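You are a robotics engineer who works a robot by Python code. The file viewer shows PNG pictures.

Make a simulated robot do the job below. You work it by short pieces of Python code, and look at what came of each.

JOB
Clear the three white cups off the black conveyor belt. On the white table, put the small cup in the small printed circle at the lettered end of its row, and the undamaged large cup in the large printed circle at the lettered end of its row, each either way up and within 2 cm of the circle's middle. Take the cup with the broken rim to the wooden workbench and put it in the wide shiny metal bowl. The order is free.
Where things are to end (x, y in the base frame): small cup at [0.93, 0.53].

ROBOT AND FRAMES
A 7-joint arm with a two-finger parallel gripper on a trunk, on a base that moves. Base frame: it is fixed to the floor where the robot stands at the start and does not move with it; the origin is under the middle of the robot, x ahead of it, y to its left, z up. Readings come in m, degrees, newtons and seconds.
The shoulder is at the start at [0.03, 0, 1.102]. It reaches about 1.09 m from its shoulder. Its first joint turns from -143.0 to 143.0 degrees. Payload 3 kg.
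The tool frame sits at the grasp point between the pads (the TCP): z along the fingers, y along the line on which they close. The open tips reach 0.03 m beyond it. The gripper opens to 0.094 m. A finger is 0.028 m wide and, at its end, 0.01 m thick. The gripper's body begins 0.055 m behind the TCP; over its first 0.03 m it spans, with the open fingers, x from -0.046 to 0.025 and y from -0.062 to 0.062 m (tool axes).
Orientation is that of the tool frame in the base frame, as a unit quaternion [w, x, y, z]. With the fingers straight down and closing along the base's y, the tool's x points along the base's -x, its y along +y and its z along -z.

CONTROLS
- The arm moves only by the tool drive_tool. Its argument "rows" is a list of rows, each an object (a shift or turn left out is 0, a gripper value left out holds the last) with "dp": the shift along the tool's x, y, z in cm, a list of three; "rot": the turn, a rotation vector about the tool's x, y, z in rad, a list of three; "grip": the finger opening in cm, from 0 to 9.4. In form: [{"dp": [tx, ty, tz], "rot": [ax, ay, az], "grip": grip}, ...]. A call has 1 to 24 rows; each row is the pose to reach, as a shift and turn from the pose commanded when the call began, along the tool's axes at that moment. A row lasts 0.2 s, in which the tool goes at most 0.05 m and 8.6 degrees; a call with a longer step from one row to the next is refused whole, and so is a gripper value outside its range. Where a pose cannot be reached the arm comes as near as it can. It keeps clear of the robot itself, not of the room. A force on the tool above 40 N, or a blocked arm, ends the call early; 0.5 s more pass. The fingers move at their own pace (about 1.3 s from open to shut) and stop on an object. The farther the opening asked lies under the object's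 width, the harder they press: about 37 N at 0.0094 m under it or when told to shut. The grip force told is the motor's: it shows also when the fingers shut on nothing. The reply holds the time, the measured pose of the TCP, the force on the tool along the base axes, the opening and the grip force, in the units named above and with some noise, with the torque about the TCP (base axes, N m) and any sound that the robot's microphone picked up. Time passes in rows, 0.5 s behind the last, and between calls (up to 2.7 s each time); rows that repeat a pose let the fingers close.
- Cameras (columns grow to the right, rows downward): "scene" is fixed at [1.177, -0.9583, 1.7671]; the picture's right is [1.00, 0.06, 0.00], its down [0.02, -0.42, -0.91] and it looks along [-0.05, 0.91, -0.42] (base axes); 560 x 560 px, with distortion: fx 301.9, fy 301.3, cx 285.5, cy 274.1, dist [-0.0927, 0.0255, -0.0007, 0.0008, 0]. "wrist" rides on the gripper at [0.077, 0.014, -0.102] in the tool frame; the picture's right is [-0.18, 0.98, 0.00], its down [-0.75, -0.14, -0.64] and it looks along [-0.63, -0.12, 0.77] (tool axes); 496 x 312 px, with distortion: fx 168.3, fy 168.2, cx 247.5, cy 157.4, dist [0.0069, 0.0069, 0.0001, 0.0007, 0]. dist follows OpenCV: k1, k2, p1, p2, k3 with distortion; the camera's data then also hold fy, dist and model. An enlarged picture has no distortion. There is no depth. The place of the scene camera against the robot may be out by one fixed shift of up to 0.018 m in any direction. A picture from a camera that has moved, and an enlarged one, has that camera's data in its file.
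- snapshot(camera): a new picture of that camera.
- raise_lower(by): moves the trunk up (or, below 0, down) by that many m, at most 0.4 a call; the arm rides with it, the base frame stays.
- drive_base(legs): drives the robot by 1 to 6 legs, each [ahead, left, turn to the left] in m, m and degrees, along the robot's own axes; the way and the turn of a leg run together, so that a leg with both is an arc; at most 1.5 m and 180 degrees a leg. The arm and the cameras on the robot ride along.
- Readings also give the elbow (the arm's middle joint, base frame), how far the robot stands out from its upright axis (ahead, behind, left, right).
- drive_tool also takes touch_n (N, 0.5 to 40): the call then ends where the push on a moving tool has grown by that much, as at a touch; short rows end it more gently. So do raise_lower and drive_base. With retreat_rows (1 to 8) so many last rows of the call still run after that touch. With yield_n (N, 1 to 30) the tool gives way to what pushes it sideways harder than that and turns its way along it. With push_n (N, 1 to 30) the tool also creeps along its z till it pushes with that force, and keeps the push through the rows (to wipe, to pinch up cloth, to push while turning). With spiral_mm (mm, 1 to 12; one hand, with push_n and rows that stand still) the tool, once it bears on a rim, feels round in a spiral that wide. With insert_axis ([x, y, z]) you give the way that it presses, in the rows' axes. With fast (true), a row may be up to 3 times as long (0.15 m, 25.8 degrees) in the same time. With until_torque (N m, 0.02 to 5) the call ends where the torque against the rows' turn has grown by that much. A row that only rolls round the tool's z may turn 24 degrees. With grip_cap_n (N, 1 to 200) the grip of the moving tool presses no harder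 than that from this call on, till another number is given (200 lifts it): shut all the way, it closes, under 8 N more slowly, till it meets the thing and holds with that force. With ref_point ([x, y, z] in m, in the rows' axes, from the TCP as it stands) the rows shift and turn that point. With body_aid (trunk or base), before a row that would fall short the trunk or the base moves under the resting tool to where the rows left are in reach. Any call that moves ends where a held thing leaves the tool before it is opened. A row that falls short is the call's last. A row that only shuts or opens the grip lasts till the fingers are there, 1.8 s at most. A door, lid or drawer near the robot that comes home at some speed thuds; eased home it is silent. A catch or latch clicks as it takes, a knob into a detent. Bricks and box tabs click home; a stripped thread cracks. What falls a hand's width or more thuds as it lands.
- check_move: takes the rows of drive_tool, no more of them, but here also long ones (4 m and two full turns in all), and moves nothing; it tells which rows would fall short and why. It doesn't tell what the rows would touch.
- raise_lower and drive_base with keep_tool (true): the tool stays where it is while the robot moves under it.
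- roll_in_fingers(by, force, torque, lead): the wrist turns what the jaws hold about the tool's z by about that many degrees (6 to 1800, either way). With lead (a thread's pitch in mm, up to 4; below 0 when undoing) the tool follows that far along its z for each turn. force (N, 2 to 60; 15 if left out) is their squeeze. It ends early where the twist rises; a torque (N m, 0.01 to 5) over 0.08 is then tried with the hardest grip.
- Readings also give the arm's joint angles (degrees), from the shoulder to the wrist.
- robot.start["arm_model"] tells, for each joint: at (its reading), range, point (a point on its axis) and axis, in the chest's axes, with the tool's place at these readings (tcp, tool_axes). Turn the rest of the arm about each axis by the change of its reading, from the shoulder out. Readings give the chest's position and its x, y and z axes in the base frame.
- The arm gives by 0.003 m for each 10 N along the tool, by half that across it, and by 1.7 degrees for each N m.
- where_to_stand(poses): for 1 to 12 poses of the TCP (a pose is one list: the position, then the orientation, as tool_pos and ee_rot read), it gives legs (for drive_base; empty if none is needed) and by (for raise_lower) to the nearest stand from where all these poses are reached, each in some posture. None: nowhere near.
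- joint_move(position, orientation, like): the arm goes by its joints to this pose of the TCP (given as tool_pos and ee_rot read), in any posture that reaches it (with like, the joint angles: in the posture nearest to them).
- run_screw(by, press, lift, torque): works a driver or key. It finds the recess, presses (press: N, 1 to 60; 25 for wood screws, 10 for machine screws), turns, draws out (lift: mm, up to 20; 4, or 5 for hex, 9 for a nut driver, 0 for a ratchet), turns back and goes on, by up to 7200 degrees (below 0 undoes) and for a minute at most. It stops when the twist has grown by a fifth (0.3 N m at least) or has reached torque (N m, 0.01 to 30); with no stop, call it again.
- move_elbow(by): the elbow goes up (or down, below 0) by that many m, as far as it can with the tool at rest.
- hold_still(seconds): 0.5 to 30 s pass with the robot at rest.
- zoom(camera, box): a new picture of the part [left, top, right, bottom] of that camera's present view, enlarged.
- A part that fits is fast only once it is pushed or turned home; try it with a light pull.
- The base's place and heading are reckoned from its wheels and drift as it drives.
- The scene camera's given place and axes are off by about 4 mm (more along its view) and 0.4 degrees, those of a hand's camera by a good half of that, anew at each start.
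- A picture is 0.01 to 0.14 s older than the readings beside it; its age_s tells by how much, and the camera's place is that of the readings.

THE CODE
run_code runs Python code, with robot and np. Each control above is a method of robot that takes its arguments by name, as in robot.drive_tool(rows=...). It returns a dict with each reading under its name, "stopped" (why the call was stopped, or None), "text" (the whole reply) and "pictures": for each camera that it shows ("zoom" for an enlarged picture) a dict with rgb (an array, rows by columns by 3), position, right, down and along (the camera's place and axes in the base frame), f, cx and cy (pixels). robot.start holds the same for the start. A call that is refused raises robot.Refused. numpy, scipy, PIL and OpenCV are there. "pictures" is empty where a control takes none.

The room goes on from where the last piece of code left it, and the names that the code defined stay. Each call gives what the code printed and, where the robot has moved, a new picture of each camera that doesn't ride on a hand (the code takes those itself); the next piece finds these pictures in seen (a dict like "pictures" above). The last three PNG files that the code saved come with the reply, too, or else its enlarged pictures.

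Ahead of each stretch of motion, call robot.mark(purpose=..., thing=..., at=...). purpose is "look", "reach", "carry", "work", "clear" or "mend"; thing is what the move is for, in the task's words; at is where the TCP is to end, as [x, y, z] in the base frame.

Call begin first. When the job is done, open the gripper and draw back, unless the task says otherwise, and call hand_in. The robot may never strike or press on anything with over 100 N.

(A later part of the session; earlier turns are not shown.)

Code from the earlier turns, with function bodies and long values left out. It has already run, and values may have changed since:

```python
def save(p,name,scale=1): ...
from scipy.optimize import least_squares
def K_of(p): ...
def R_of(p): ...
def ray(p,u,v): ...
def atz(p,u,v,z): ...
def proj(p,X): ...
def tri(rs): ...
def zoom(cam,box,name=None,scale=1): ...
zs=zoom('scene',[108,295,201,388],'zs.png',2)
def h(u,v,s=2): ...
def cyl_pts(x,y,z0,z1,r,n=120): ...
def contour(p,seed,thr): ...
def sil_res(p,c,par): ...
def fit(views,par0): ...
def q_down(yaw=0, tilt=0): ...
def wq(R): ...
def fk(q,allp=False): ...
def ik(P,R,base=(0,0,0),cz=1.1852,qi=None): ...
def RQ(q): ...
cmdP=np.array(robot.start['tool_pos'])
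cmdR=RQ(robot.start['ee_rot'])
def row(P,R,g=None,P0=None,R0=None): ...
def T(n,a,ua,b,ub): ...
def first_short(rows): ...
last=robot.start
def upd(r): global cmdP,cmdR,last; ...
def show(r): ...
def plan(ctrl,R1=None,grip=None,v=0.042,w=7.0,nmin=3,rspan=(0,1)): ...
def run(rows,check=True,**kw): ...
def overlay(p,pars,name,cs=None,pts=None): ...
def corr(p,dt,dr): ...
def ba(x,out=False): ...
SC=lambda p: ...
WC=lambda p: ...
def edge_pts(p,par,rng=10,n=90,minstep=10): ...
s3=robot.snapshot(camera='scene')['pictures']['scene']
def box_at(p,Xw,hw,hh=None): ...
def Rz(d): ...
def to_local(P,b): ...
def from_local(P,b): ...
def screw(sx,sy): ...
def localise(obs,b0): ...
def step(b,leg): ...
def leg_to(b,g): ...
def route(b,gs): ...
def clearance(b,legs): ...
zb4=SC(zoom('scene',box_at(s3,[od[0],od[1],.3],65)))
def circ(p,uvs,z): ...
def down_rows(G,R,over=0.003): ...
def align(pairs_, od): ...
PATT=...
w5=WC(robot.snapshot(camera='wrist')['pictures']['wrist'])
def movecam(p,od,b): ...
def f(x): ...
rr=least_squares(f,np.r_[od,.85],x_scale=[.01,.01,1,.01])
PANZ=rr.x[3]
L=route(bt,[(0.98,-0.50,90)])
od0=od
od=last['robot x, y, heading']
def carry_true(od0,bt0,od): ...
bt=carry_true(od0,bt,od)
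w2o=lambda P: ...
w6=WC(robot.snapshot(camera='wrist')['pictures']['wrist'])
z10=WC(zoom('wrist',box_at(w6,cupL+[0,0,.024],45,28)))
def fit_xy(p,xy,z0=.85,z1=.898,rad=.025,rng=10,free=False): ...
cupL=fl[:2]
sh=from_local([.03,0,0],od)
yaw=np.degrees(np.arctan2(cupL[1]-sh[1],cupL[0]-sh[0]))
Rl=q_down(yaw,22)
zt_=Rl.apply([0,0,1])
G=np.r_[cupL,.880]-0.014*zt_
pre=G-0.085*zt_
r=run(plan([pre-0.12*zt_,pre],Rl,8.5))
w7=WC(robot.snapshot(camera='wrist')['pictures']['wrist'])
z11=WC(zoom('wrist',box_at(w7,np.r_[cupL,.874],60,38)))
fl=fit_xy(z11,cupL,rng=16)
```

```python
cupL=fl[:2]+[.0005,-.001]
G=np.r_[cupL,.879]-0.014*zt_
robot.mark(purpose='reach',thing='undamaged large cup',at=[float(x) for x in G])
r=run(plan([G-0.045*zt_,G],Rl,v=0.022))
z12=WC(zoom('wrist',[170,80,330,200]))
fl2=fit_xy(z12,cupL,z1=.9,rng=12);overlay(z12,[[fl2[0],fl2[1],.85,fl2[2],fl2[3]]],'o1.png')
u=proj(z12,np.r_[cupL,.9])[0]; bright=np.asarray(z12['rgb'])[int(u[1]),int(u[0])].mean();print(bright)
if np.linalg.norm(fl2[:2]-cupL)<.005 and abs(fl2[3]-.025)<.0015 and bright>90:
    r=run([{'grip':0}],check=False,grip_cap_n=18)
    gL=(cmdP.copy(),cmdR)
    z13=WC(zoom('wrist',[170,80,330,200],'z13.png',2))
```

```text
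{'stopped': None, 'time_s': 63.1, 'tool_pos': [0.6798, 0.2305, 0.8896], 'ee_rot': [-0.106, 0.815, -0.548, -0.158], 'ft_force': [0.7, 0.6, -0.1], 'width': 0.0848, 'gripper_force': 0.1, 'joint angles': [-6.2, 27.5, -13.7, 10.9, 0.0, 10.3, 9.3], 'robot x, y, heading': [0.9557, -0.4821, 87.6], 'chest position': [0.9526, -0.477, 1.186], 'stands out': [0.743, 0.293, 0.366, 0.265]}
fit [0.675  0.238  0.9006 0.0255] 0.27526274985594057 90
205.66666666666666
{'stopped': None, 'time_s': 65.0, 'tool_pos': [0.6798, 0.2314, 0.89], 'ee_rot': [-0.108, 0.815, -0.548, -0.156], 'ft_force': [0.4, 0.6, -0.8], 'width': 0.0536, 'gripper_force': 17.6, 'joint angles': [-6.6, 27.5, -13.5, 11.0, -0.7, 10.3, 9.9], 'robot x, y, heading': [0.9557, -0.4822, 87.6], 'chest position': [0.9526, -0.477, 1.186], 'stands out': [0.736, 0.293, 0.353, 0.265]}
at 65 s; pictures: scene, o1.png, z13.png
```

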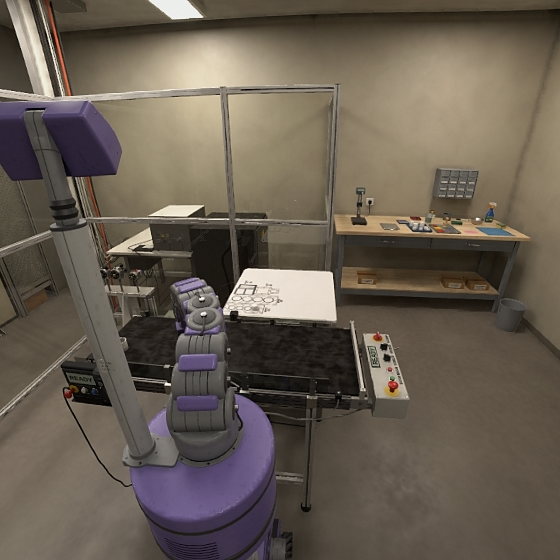

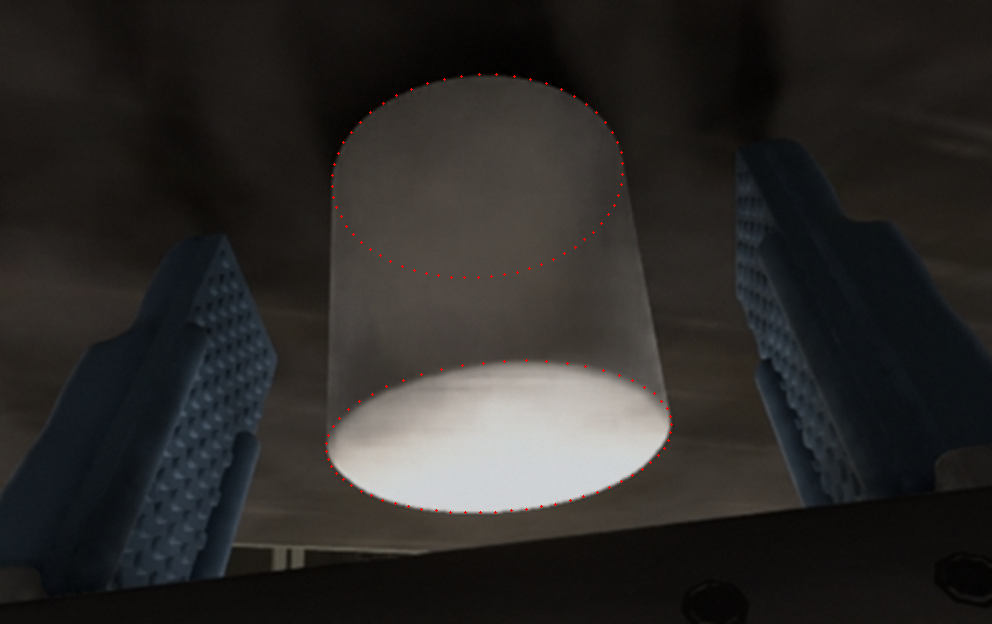

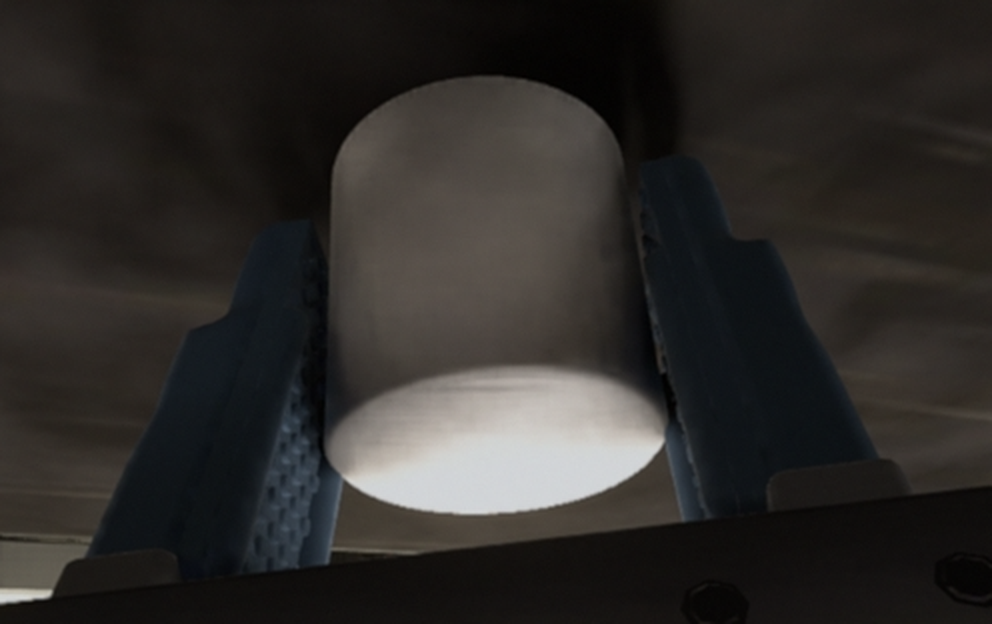

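```python
za1=WC(zoom('wrist',[185,120,245,185],'za1.png',2))
za2=WC(zoom('wrist',[255,110,315,180],'za2.png',2))
fl3=fit_xy(z13,fl2[:2],z1=.9,rng=5)
print(cmdR.inv().apply(np.r_[fl3[:2],fl3[2]]-cmdP),cmdR.inv().apply(np.r_[fl3[:2],.85]-cmdP))
print(robot.snapshot(camera='wrist')['text'])
```

```text
fit [0.6765 0.2358 0.8996 0.0253] 0.35517559066988724 89
[-0.0085  0.0013 -0.0069] [0.01   0.0016 0.0391]
taken
at 65 s; pictures: za1.png, za2.png
```

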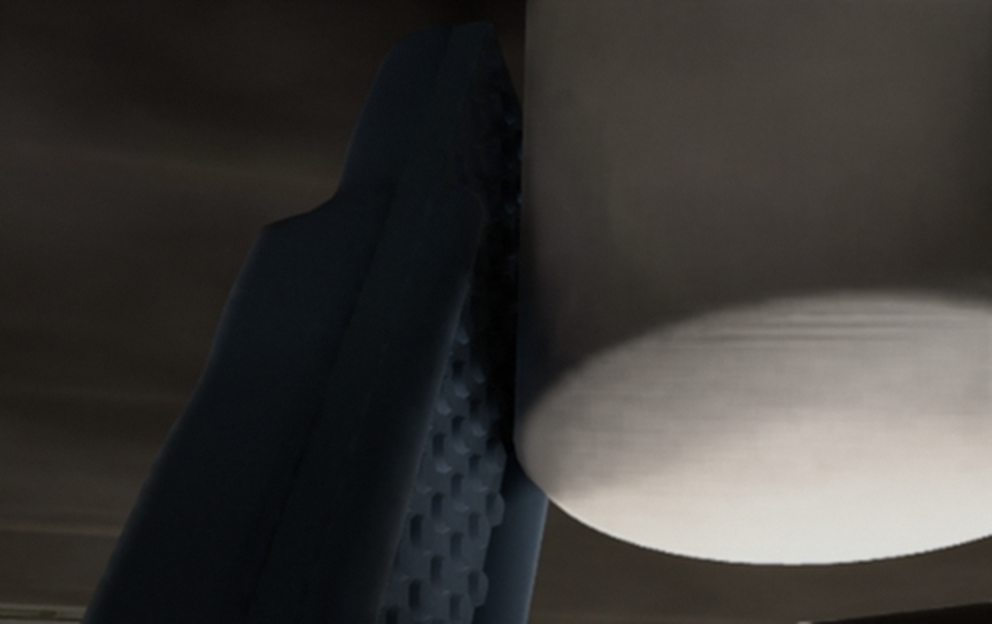

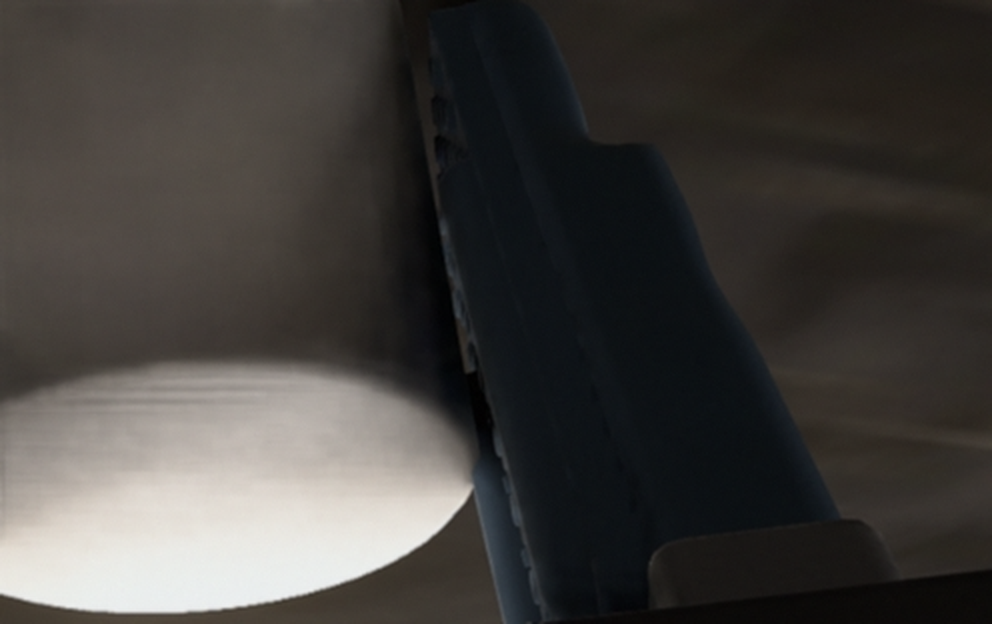

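```python
fw=np.array([np.cos(np.radians(yaw)),np.sin(np.radians(yaw)),0])
G=cmdP+fw*0.0012+[0,0,.012]
robot.mark(purpose='mend',thing='undamaged large cup',at=[float(x) for x in G])
rows=[{'grip':6.4}]+[row(cmdP+(G-cmdP)*a,cmdR,6.4) for a in (.3,.75,1)]+[row(G,cmdR,0)]
r=run(rows,grip_cap_n=18)
z13=WC(zoom('wrist',[170,70,330,190],'z13.png',2))
fl3=fit_xy(z13,fl3[:2],z1=.9,rng=5)
print(cmdR.inv().apply(np.r_[fl3[:2],fl3[2]]-cmdP),cmdR.inv().apply(np.r_[fl3[:2],.85]-cmdP))
```

```text
{'stopped': None, 'time_s': 67.4, 'tool_pos': [0.6791, 0.2319, 0.9004], 'ee_rot': [-0.108, 0.815, -0.547, -0.158], 'ft_force': [0.5, 0.3, 0.3], 'width': 0.0496, 'gripper_force': 18.3, 'joint angles': [-6.2, 27.0, -13.8, 11.1, 0.8, 10.6, 9.0], 'robot x, y, heading': [0.9557, -0.4822, 87.6], 'chest position': [0.9527, -0.4771, 1.186], 'stands out': [0.736, 0.293, 0.354, 0.265]}
fit [0.6757 0.2367 0.9005 0.0253] 0.3542727479838028 85
[-0.0053  0.0014  0.002 ] [0.0137 0.0015 0.0488]
at 67 s; pictures: scene, z13.png
```

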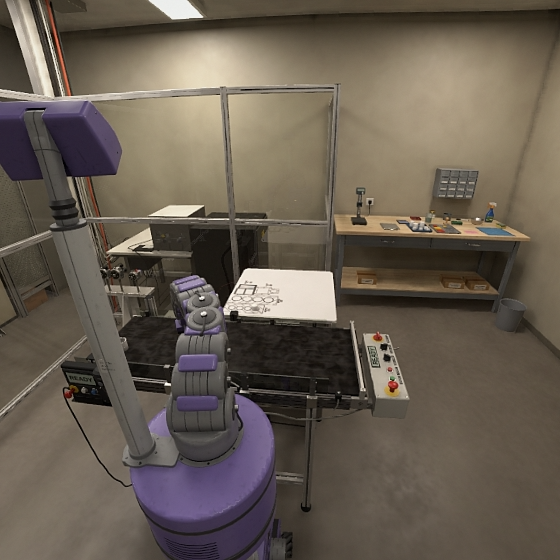

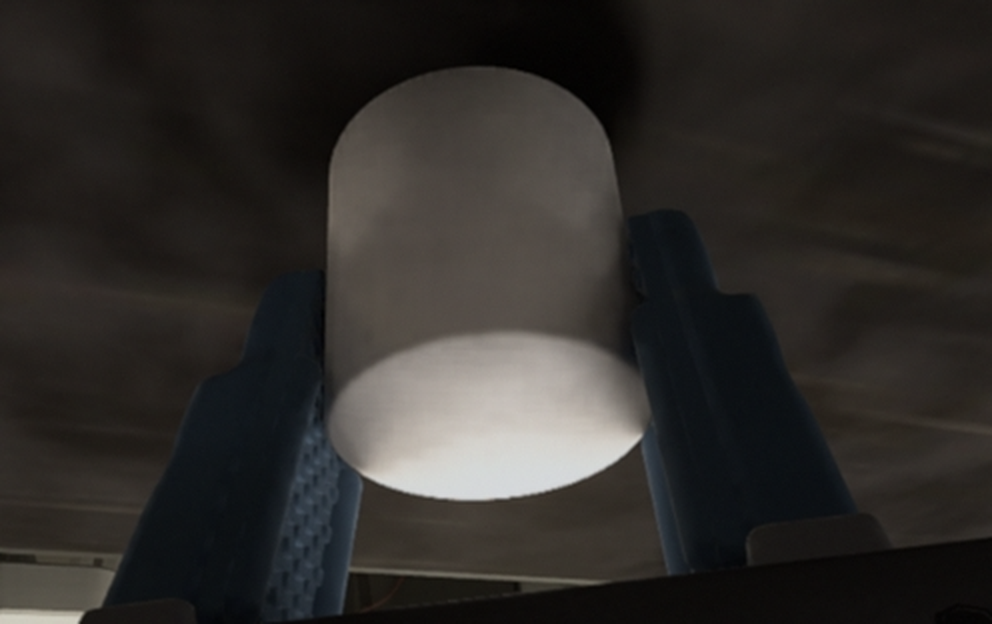

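```python
offL=np.array([.0137,.001,.0488])
bt=align([(np.array([.6763,.2355,.85]),np.array([.6515,.2045,.85])),(atz(w6,*h(547,319),.863),np.array([.926,.531,.863]))],od)
def f(x):
    p=movecam(w6,od,x)
    return np.r_[(from_local(to_local([.6763,.2355,0],od),x)[:2]-[.6515,.2045])/.003,proj(p,[.926,.531,.863])[0]-h(547,319),proj(p,atz(zb4,*h(519,308),PANZ+.01))[0]-h(184,305)]
rr=least_squares(f,bt,x_scale=[.01,.01,1]);bt=rr.x;print(bt,rr.fun)
robot.mark(purpose='carry',thing='undamaged large cup',at=[1.0,0.642,0.90])
home=from_local([.48,0,1.12],od)
r=run(plan([cmdP-0.01*fw+[0,0,.19],home],q_down(od[2],22),rspan=(.15,1)))
z14=WC(zoom('wrist',[170,70,330,190],'z14.png',2))
L=route(bt,[(1.50,-0.57,bt[2]),(2.02,-0.05,178),(2.04,0.68,178)]);print(L,clearance(bt,L))
```

```text
true base [ 0.9991 -0.4794 92.7069] [ 0.005  0.006 -0.005 -0.006]
[ 0.9581 -0.5015 89.7079] [ 0.1988  0.3052  1.783   2.3936 -1.3331  1.6726]
{'stopped': None, 'time_s': 71.8, 'tool_pos': [0.9745, -0.003, 1.1206], 'ee_rot': [0.136, -0.68, 0.709, 0.131], 'ft_force': [-0.4, 0.6, 0.0], 'width': 0.0496, 'gripper_force': 17.9, 'joint angles': [0.1, 5.2, -1.3, 33.8, 18.3, 2.5, -16.8], 'robot x, y, heading': [0.9557, -0.4822, 87.6], 'chest position': [0.9565, -0.4795, 1.1852], 'stands out': [0.504, 0.294, 0.266, 0.265]}
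[[-0.066, -0.542, 0.0], [0.016, -0.814, 88.3], [0.006, -0.73, -0.0]] ({'conv': 0.132, 'panel': 0.08, 'table': 0.362, 'motor': 0.018, 'pendant': 0.217}, array([  2.0397,   0.6797, 178.0079]))
at 72 s; pictures: scene, z14.png
```

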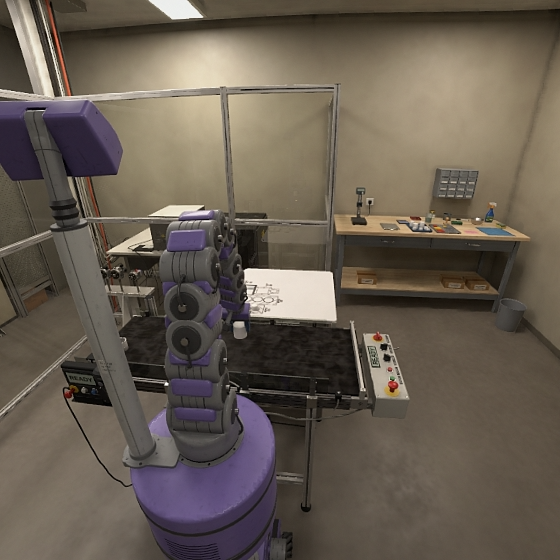

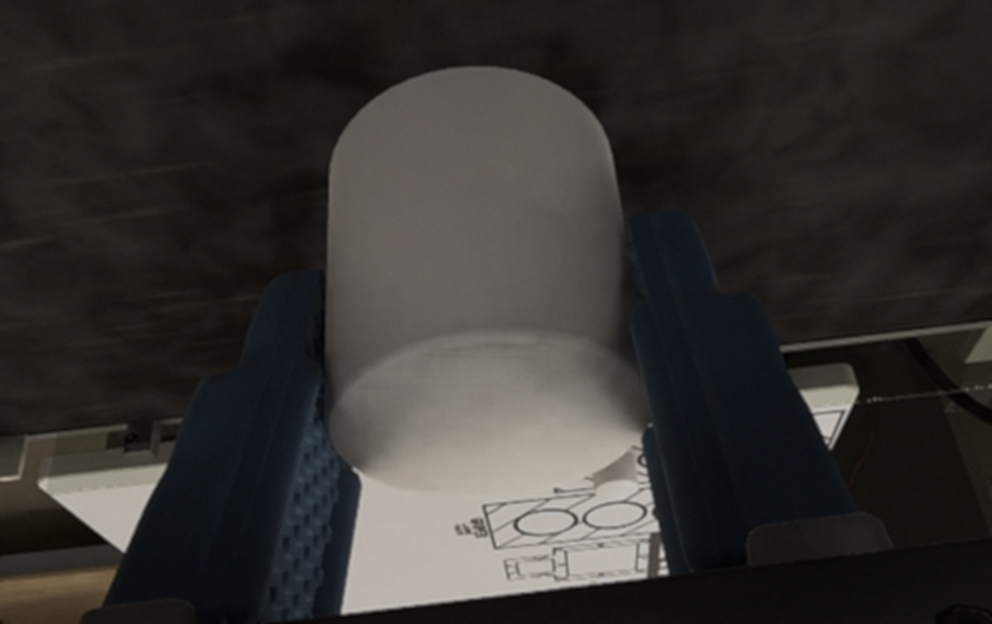

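```python
robot.mark(purpose='carry',thing='undamaged large cup',at=[1.0,0.642,0.90])
L=route(bt,[(1.50,-0.57,bt[2]),(2.02,-0.05,178),(2.03,0.45,178)]);od0=od
r=robot.drive_base(legs=L);upd(r);show(r)
od=last['robot x, y, heading'];bt=carry_true(od0,bt,od);print(bt)
cb=cmdP+cmdR.apply(offL);cbw=from_local(to_local(cb,od),bt)
zg=SC(zoom('scene',box_at(s3,cbw,47)))
overlay(zg,[[cbw[0],cbw[1],cbw[2],cbw[2]+.05,.025]],'o1.png')
zb5=SC(zoom('scene',box_at(s3,[bt[0],bt[1],.35],55)))
overlay(zb5,[],'o2.png',pts=[from_local(screw(a,b),bt) for a in (1,-1) for b in (1,-1)])
w8=WC(robot.snapshot(camera='wrist')['pictures']['wrist']);save(w8,'w8.png',2)
```

```text
{'stopped': None, 'time_s': 81.7, 'tool_pos': [1.6008, 0.4567, 1.1213], 'ee_rot': [-0.007, 0.981, -0.038, -0.189], 'ft_force': [-0.6, -0.6, 0.9], 'width': 0.0496, 'gripper_force': 17.6, 'joint angles': [-0.3, 5.2, -1.5, 33.8, 18.5, 2.5, -16.6], 'robot x, y, heading': [2.0787, 0.4191, 175.1], 'chest position': [2.0756, 0.4214, 1.1865], 'stands out': [0.504, 0.294, 0.262, 0.27]}
[  2.0468   0.4405 177.2079]
at 82 s; pictures: scene, o1.png, o2.png, w8.png
```

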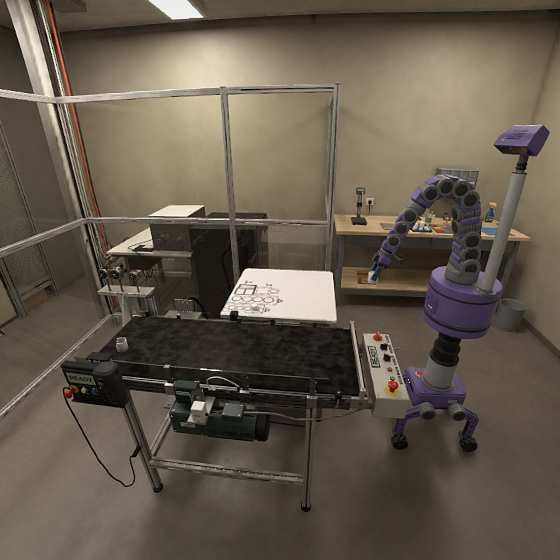

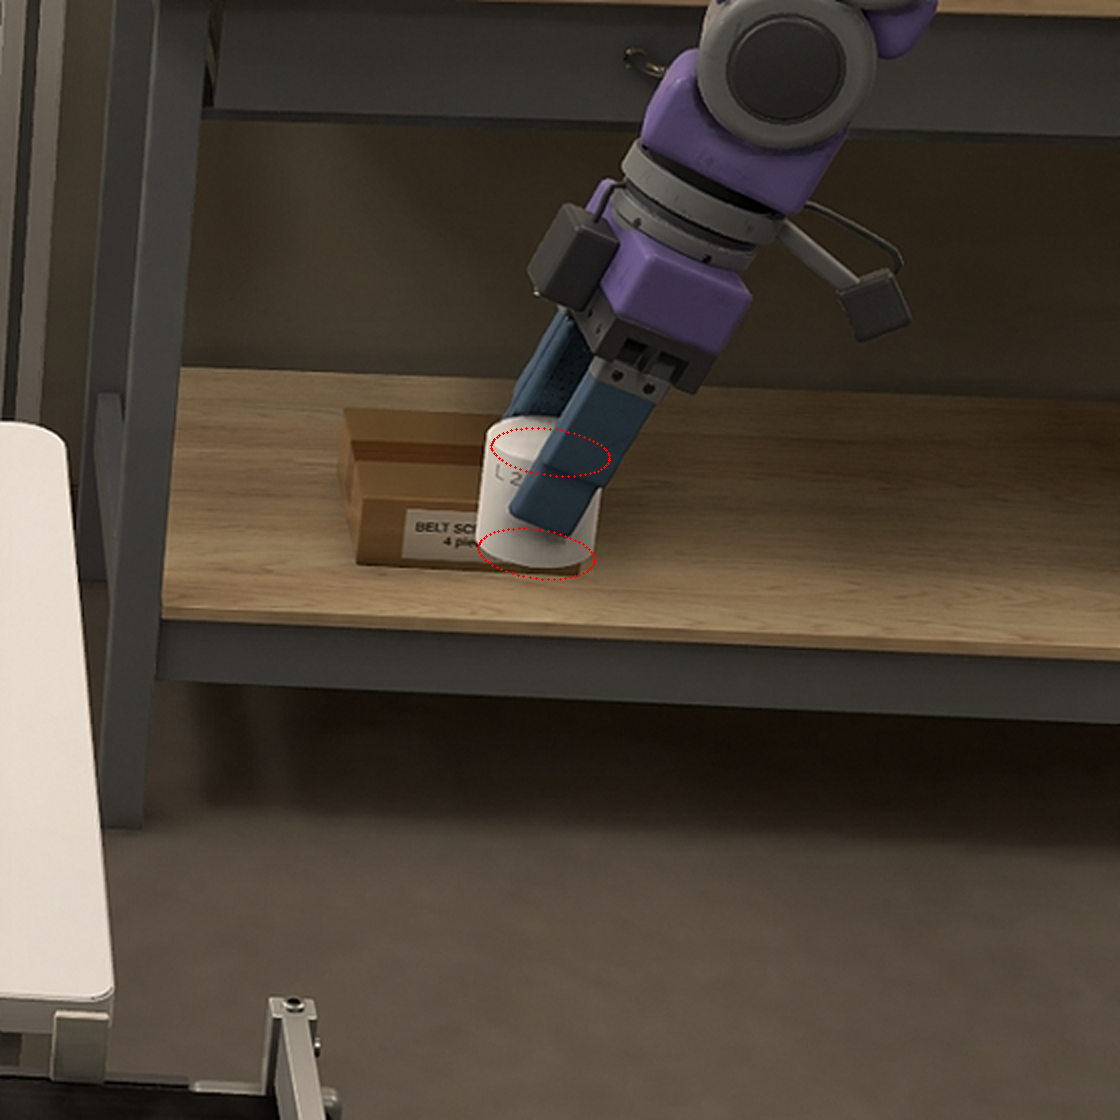

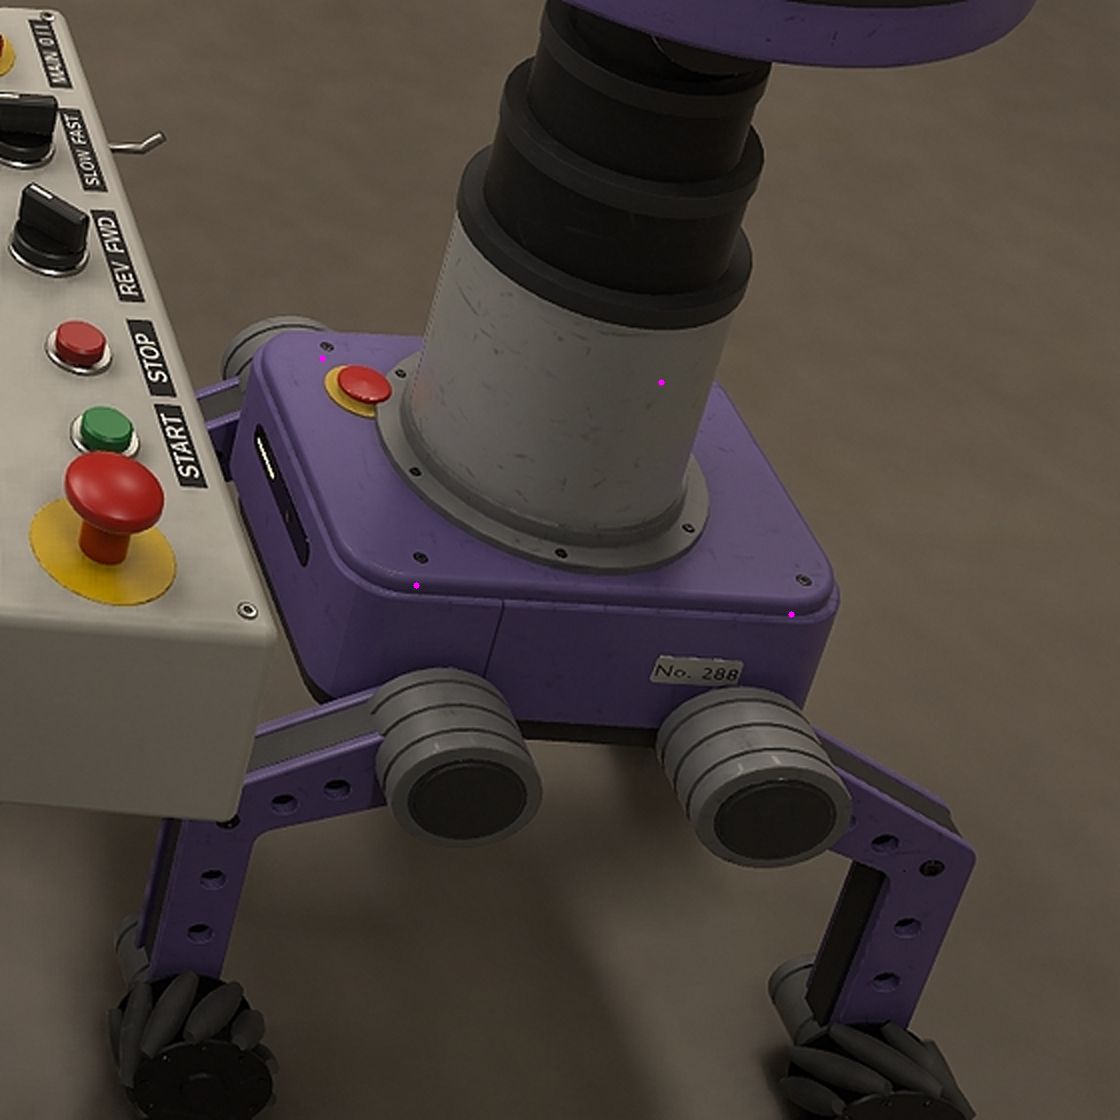

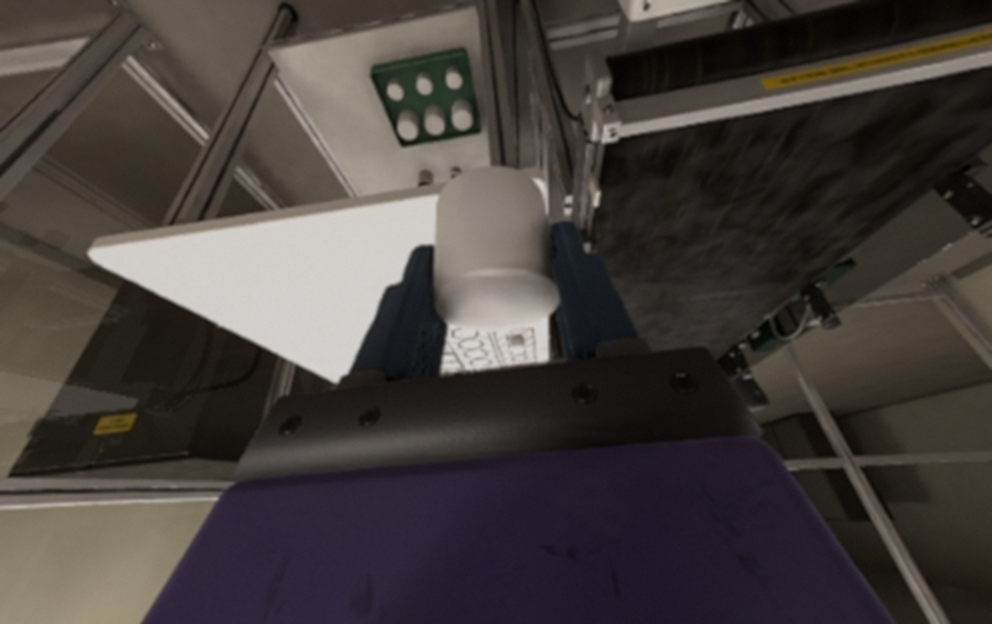

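```python
bt=localise([(zb5,(327,346),screw(1,-1)),(zb5,(420,557),screw(1,1)),(zb5,(803,580),screw(-1,1)),(zg,(546,440),to_local(cb+[0,0,.05],od))],bt)
L=route(bt,[(1.76,0.71,bt[2])]);print(L,clearance(bt,L));od0=od
robot.mark(purpose='carry',thing='undamaged large cup',at=[1.0,0.642,0.90])
r=robot.drive_base(legs=L);upd(r);show(r)
od=last['robot x, y, heading'];bt=carry_true(od0,bt,od);print(bt)
w9=WC(robot.snapshot(camera='wrist')['pictures']['wrist']);save(w9,'w9.png',2)
z15=WC(zoom('wrist',[255,72,375,150],'z15.png',2))
```

```text
true base [  2.0557   0.4609 177.8881] res mrad [-1.1 -2.8  0.2  1.8 -4.6  2.5  4.8 -0.6]
[[0.305, -0.238, 0.0]] ({'conv': 0.031, 'panel': 0.008, 'table': 0.082}, array([  1.7596,   0.71  , 177.8881]))
{'stopped': None, 'time_s': 84.5, 'tool_pos': [1.3152, 0.7212, 1.1207], 'ee_rot': [-0.007, 0.981, -0.04, -0.188], 'ft_force': [-0.3, 0.3, -0.1], 'width': 0.0496, 'gripper_force': 17.8, 'joint angles': [0.0, 5.2, -1.3, 33.8, 18.3, 2.5, -16.8], 'robot x, y, heading': [1.7952, 0.685, 174.9], 'chest position': [1.7913, 0.6827, 1.185], 'stands out': [0.504, 0.299, 0.258, 0.266]}
[  1.7596   0.7127 177.6881]
at 84 s; pictures: scene, w9.png, z15.png
```

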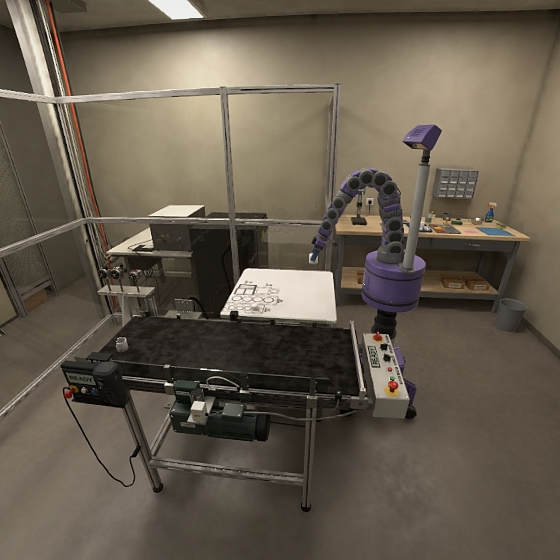

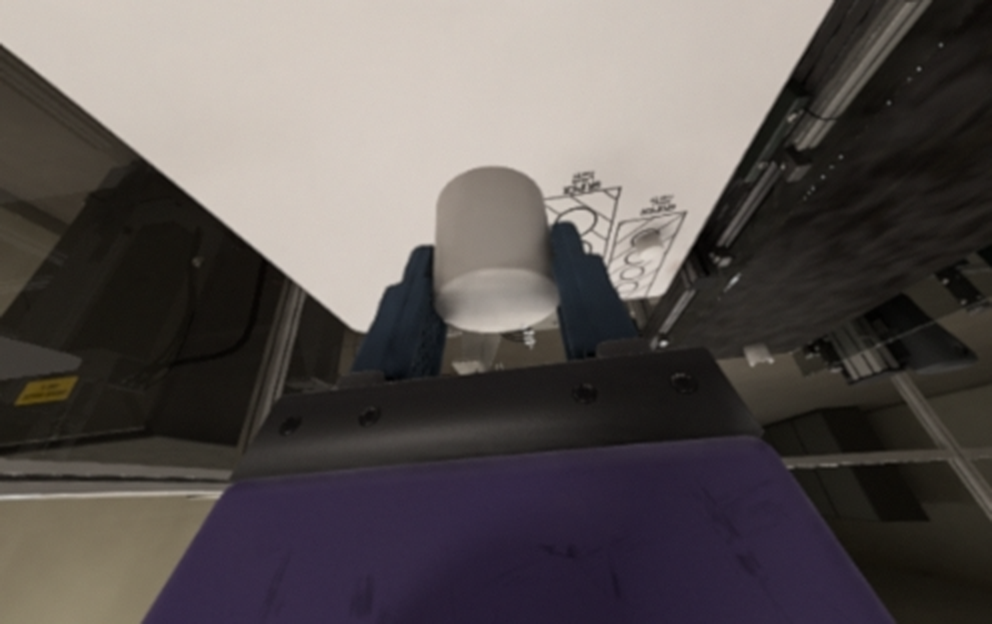

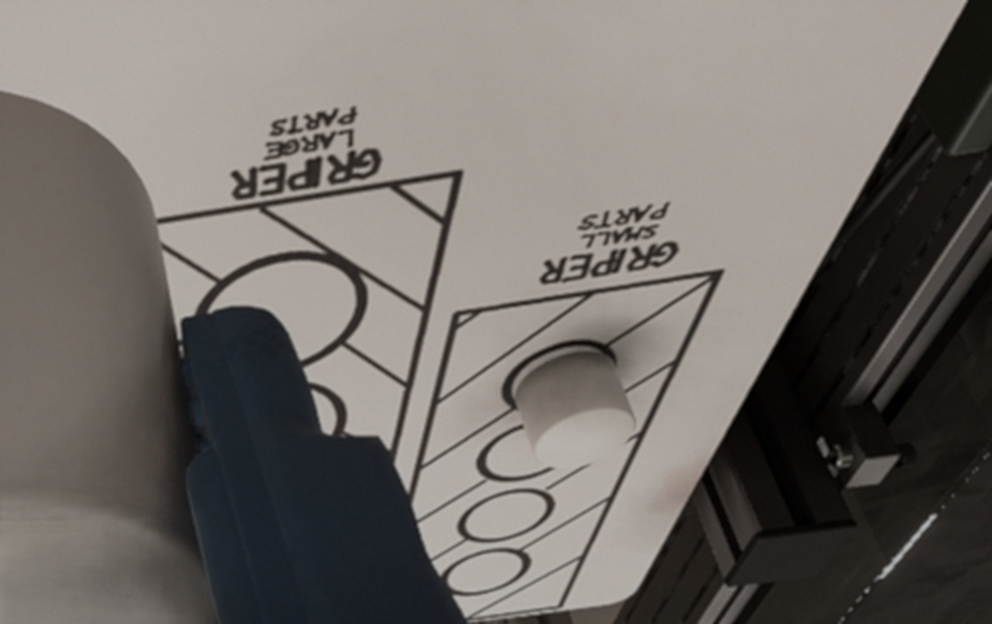

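```python
lc=circ(z15,[(204,308),(225,282),(262,261),(305,256),(345,271),(362,300),(342,342),(308,362)],.85);print(lc)
bt=align([(atz(z15,*h(721,271),.85),PATT['sSE']),(atz(z15,*h(561,604),.85),PATT['sSW']),(atz(z15,*h(461,173),.85),PATT['lSE'])],od)
sh=from_local([.03,0,0],od)
yaw=np.degrees(np.arctan2(lc[1]-sh[1],lc[0]-sh[0]));Rp=q_down(yaw,22)
Gp=np.r_[lc[:2],.85]-Rp.apply(offL);print(Gp)
robot.mark(purpose='carry',thing='undamaged large cup',at=[float(x) for x in Gp])
pre=Gp+[0,0,.04]
r=run(plan([pre+[.03,.003,.15],pre],Rp))
z16=WC(zoom('wrist',[150,30,350,160],'z16.png',2))
zs16=SC(zoom('scene',[210,255,303,348],'zs16.png',2))
```

```text
[1.0424 0.6559 0.0291]
true base [  1.7405   0.7108 178.1835] [-0.0018  0.0005  0.0065  0.0012 -0.0046 -0.0016]
[1.0479 0.6571 0.9004]
{'stopped': None, 'time_s': 87.2, 'tool_pos': [1.0467, 0.6564, 0.9406], 'ee_rot': [0.003, 0.982, 0.019, -0.19], 'ft_force': [-0.4, -0.4, -0.3], 'width': 0.0496, 'gripper_force': 18.0, 'joint angles': [9.5, 23.9, -13.5, 14.1, 8.9, 9.5, 3.7], 'robot x, y, heading': [1.7952, 0.6851, 174.9], 'chest position': [1.7889, 0.6829, 1.1853], 'stands out': [0.769, 0.298, 0.258, 0.266]}
at 87 s; pictures: scene, z16.png, zs16.png
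```

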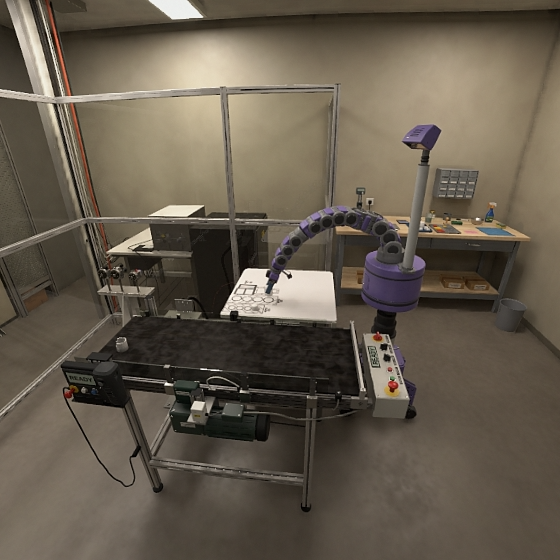

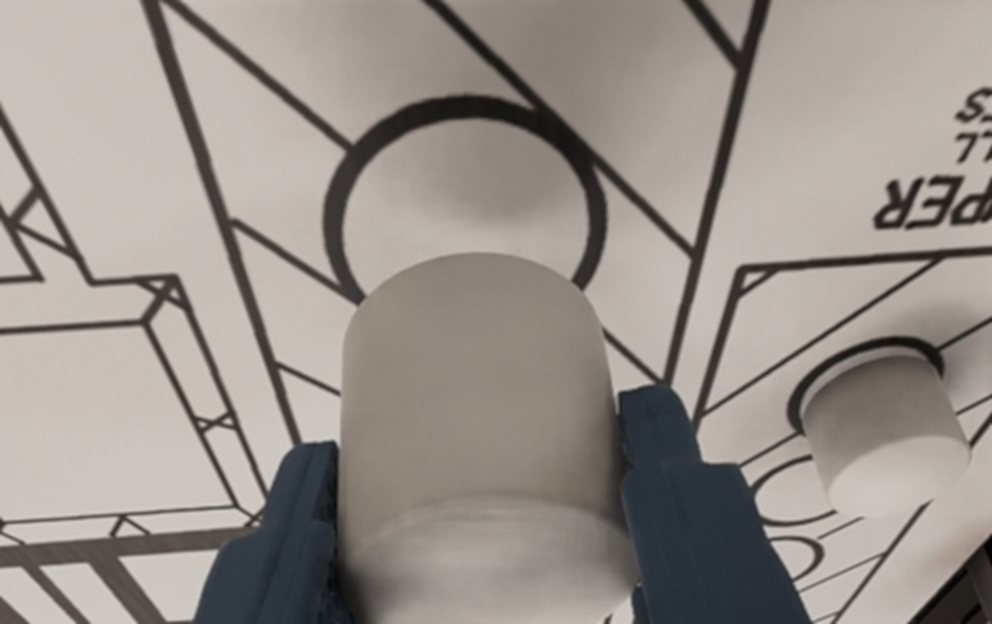

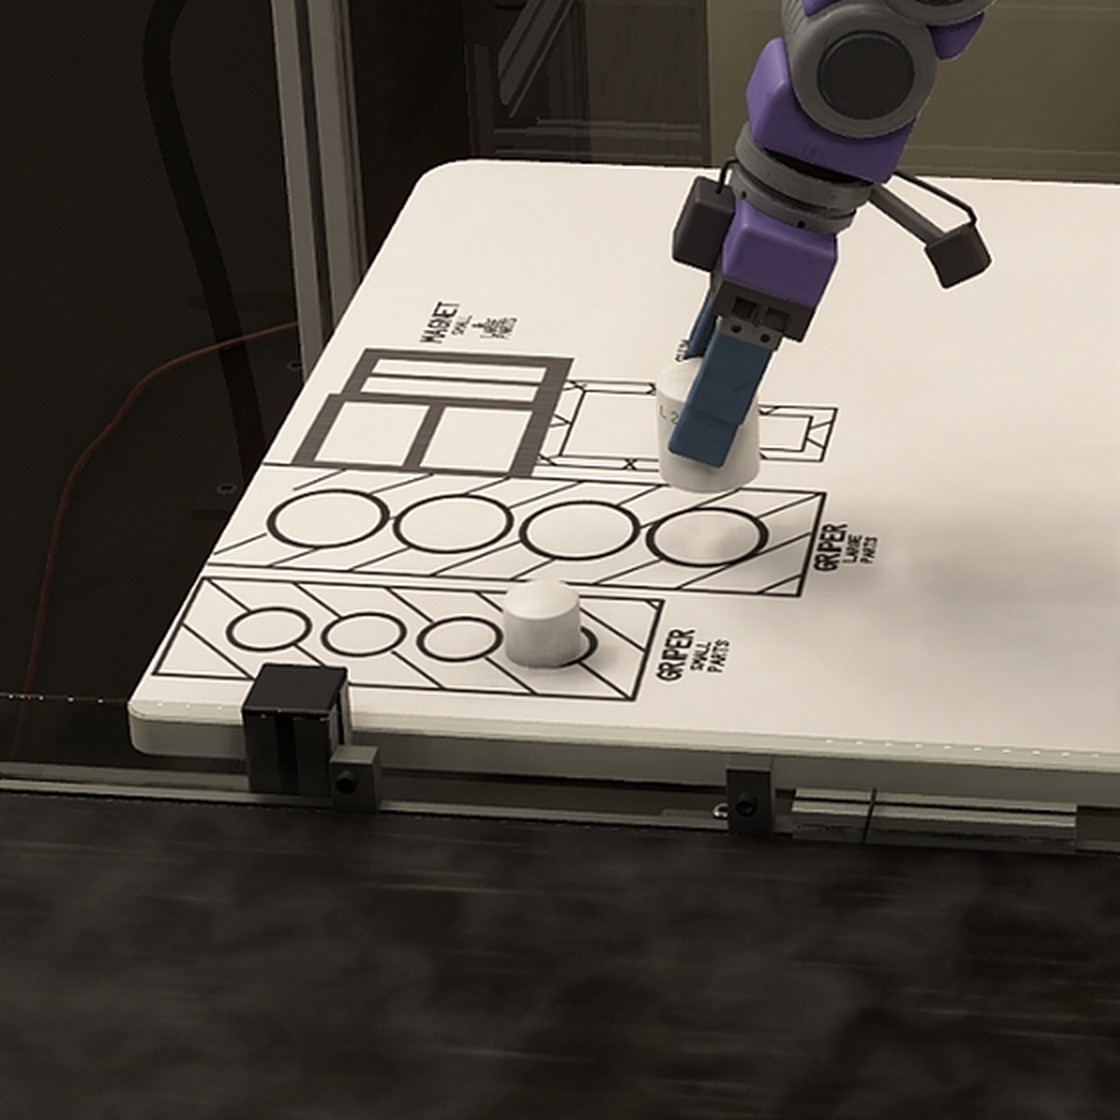

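```python
lc=circ(z16,[(350,287),(333,222),(357,153),(410,115),(475,106),(530,120),(598,215),(582,277)],.85);print(lc)
Gp=np.r_[lc[:2],.85]-Rp.apply(offL);print(Gp)
robot.mark(purpose='carry',thing='undamaged large cup',at=[float(x) for x in Gp])
r=run(down_rows(Gp,Rp,over=.006),touch_n=3)
z17=WC(zoom('wrist',[150,50,350,180],'z17.png',2))
zs17=SC(zoom('scene',[210,255,303,348],'zs17.png',2))
```

```text
[1.0378 0.6564 0.0292]
[1.0433 0.6577 0.9004]
{'stopped': "stopped in row 13: the force on the tool changed by as much as was asked; the commanded pose now lies on the row's line, as far along as the tool got", 'time_s': 90.4, 'tool_pos': [1.0437, 0.6589, 0.9011], 'ee_rot': [0.004, 0.981, 0.024, -0.193], 'ft_force': [0.0, 0.4, -0.3], 'width': 0.0496, 'gripper_force': 17.6, 'joint angles': [9.4, 25.7, -12.9, 13.4, 4.4, 8.6, 5.6], 'robot x, y, heading': [1.7953, 0.685, 174.9], 'chest position': [1.7891, 0.683, 1.1853], 'stands out': [0.773, 0.298, 0.258, 0.266]}
at 90 s; pictures: scene, z17.png, zs17.png
```

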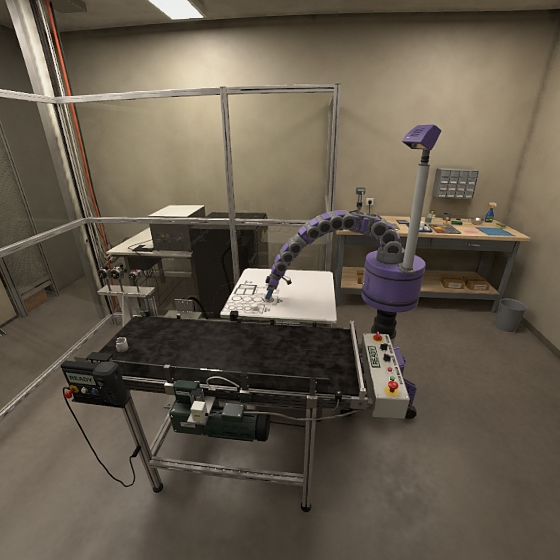

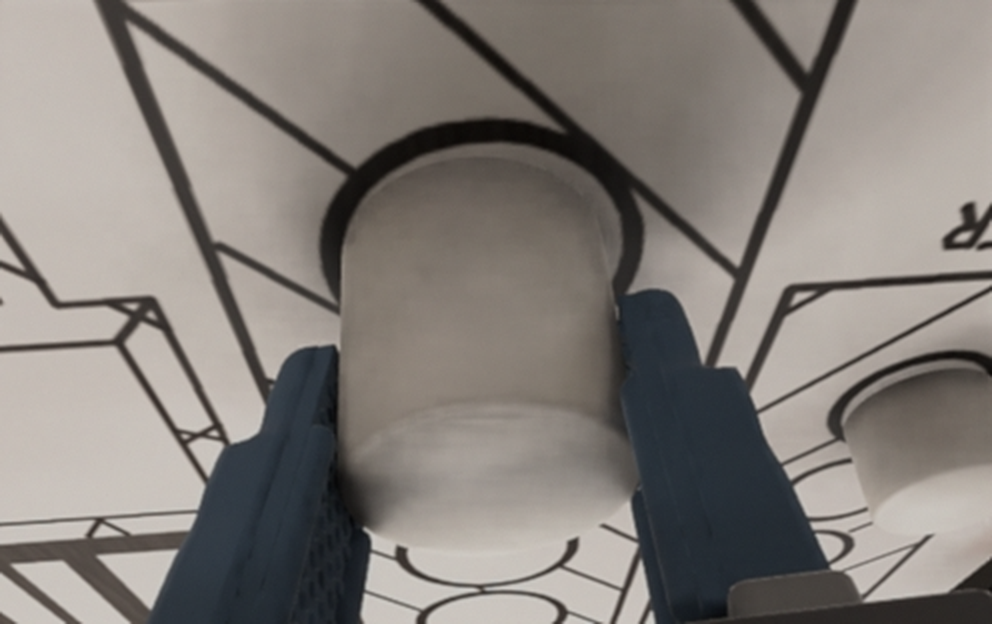

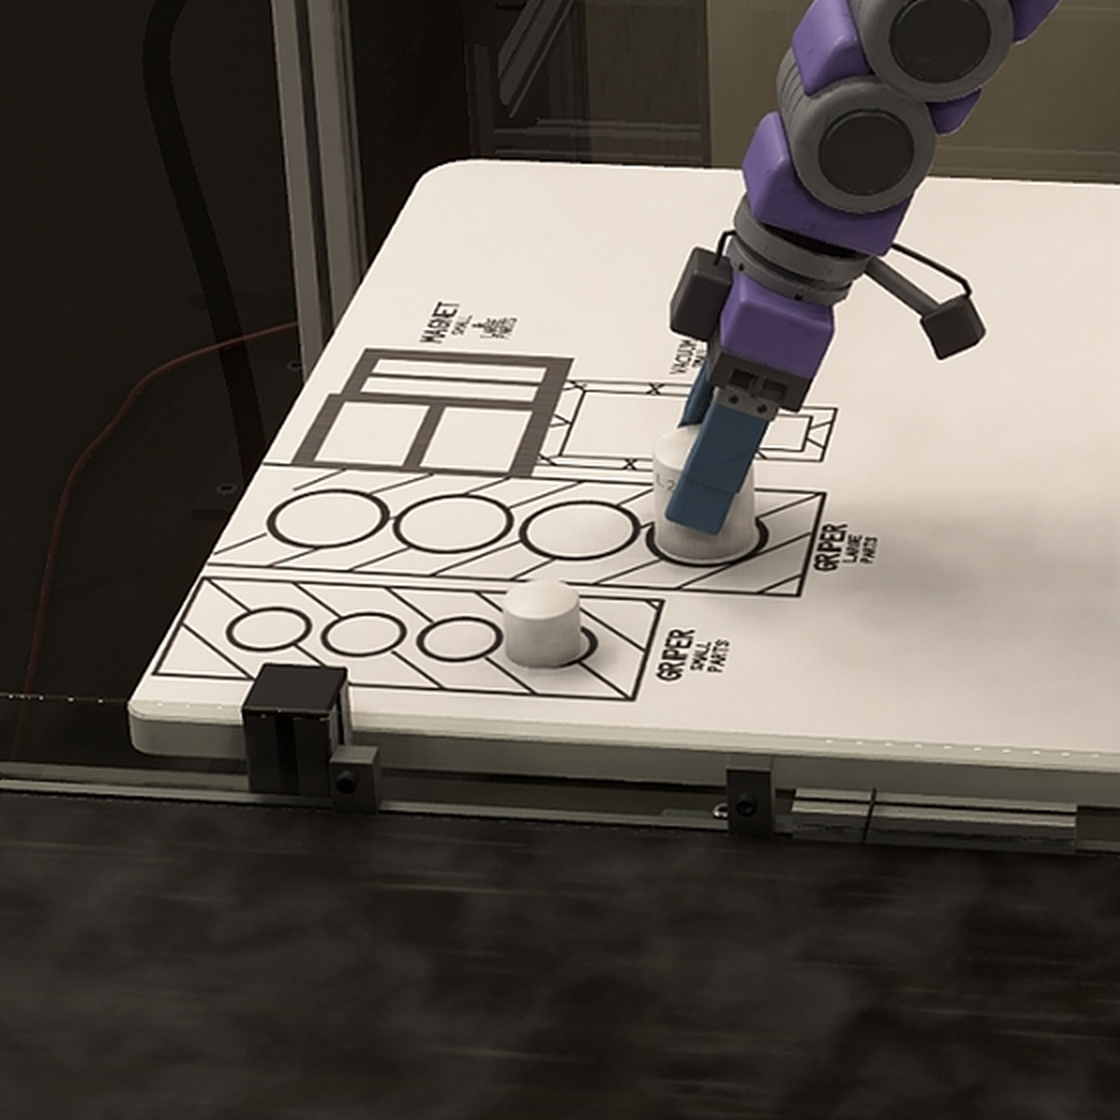

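```python
od=last['robot x, y, heading']
home=from_local([.48,0,1.12],od)
robot.mark(purpose='clear',thing='undamaged large cup',at=[float(x) for x in home])
zt_=cmdR.apply([0,0,1])
rows=[{'grip':7.8}]+plan([cmdP-0.17*zt_,home],q_down(od[2],22),8.5,rspan=(.2,1))
r=run(rows)
zs18=SC(zoom('scene',[210,255,303,348],'zs18.png',2))
zB=SC(zoom('scene',[100,322,144,366],'zB.png',1.5))
z18=WC(zoom('wrist',[350,160,410,198],'z18.png',2))
print('broken',atz(SC(zs),*h(172,546),.90))
for uv in [(127,527),(115,553),(114,580),(131,585)]:
    p=atz(SC(zs),*h(*uv),.90)-atz(SC(zs),*h(174,546),.90);print(np.degrees(np.arctan2(p[1],p[0])),np.linalg.norm(p))
```

```text
{'stopped': None, 'time_s': 94.0, 'tool_pos': [1.3189, 0.7283, 1.12], 'ee_rot': [-0.006, 0.981, -0.043, -0.19], 'ft_force': [0.3, 0.1, -1.0], 'width': 0.0848, 'gripper_force': 0.0, 'joint angles': [1.2, 5.1, -1.2, 34.1, 23.2, 2.3, -22.6], 'robot x, y, heading': [1.7953, 0.685, 174.9], 'chest position': [1.7911, 0.6822, 1.185], 'stands out': [0.501, 0.299, 0.258, 0.266]}
broken [0.3454 0.1213 0.9   ]
157.22052587864428 0.028758045186101443
-165.29598733704637 0.022352585221481102
-118.0868718882747 0.02550208110501708
-97.45871286295704 0.0254284311961458
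at 94 s; pictures: scene, zs18.png, zB.png, z18.png
```

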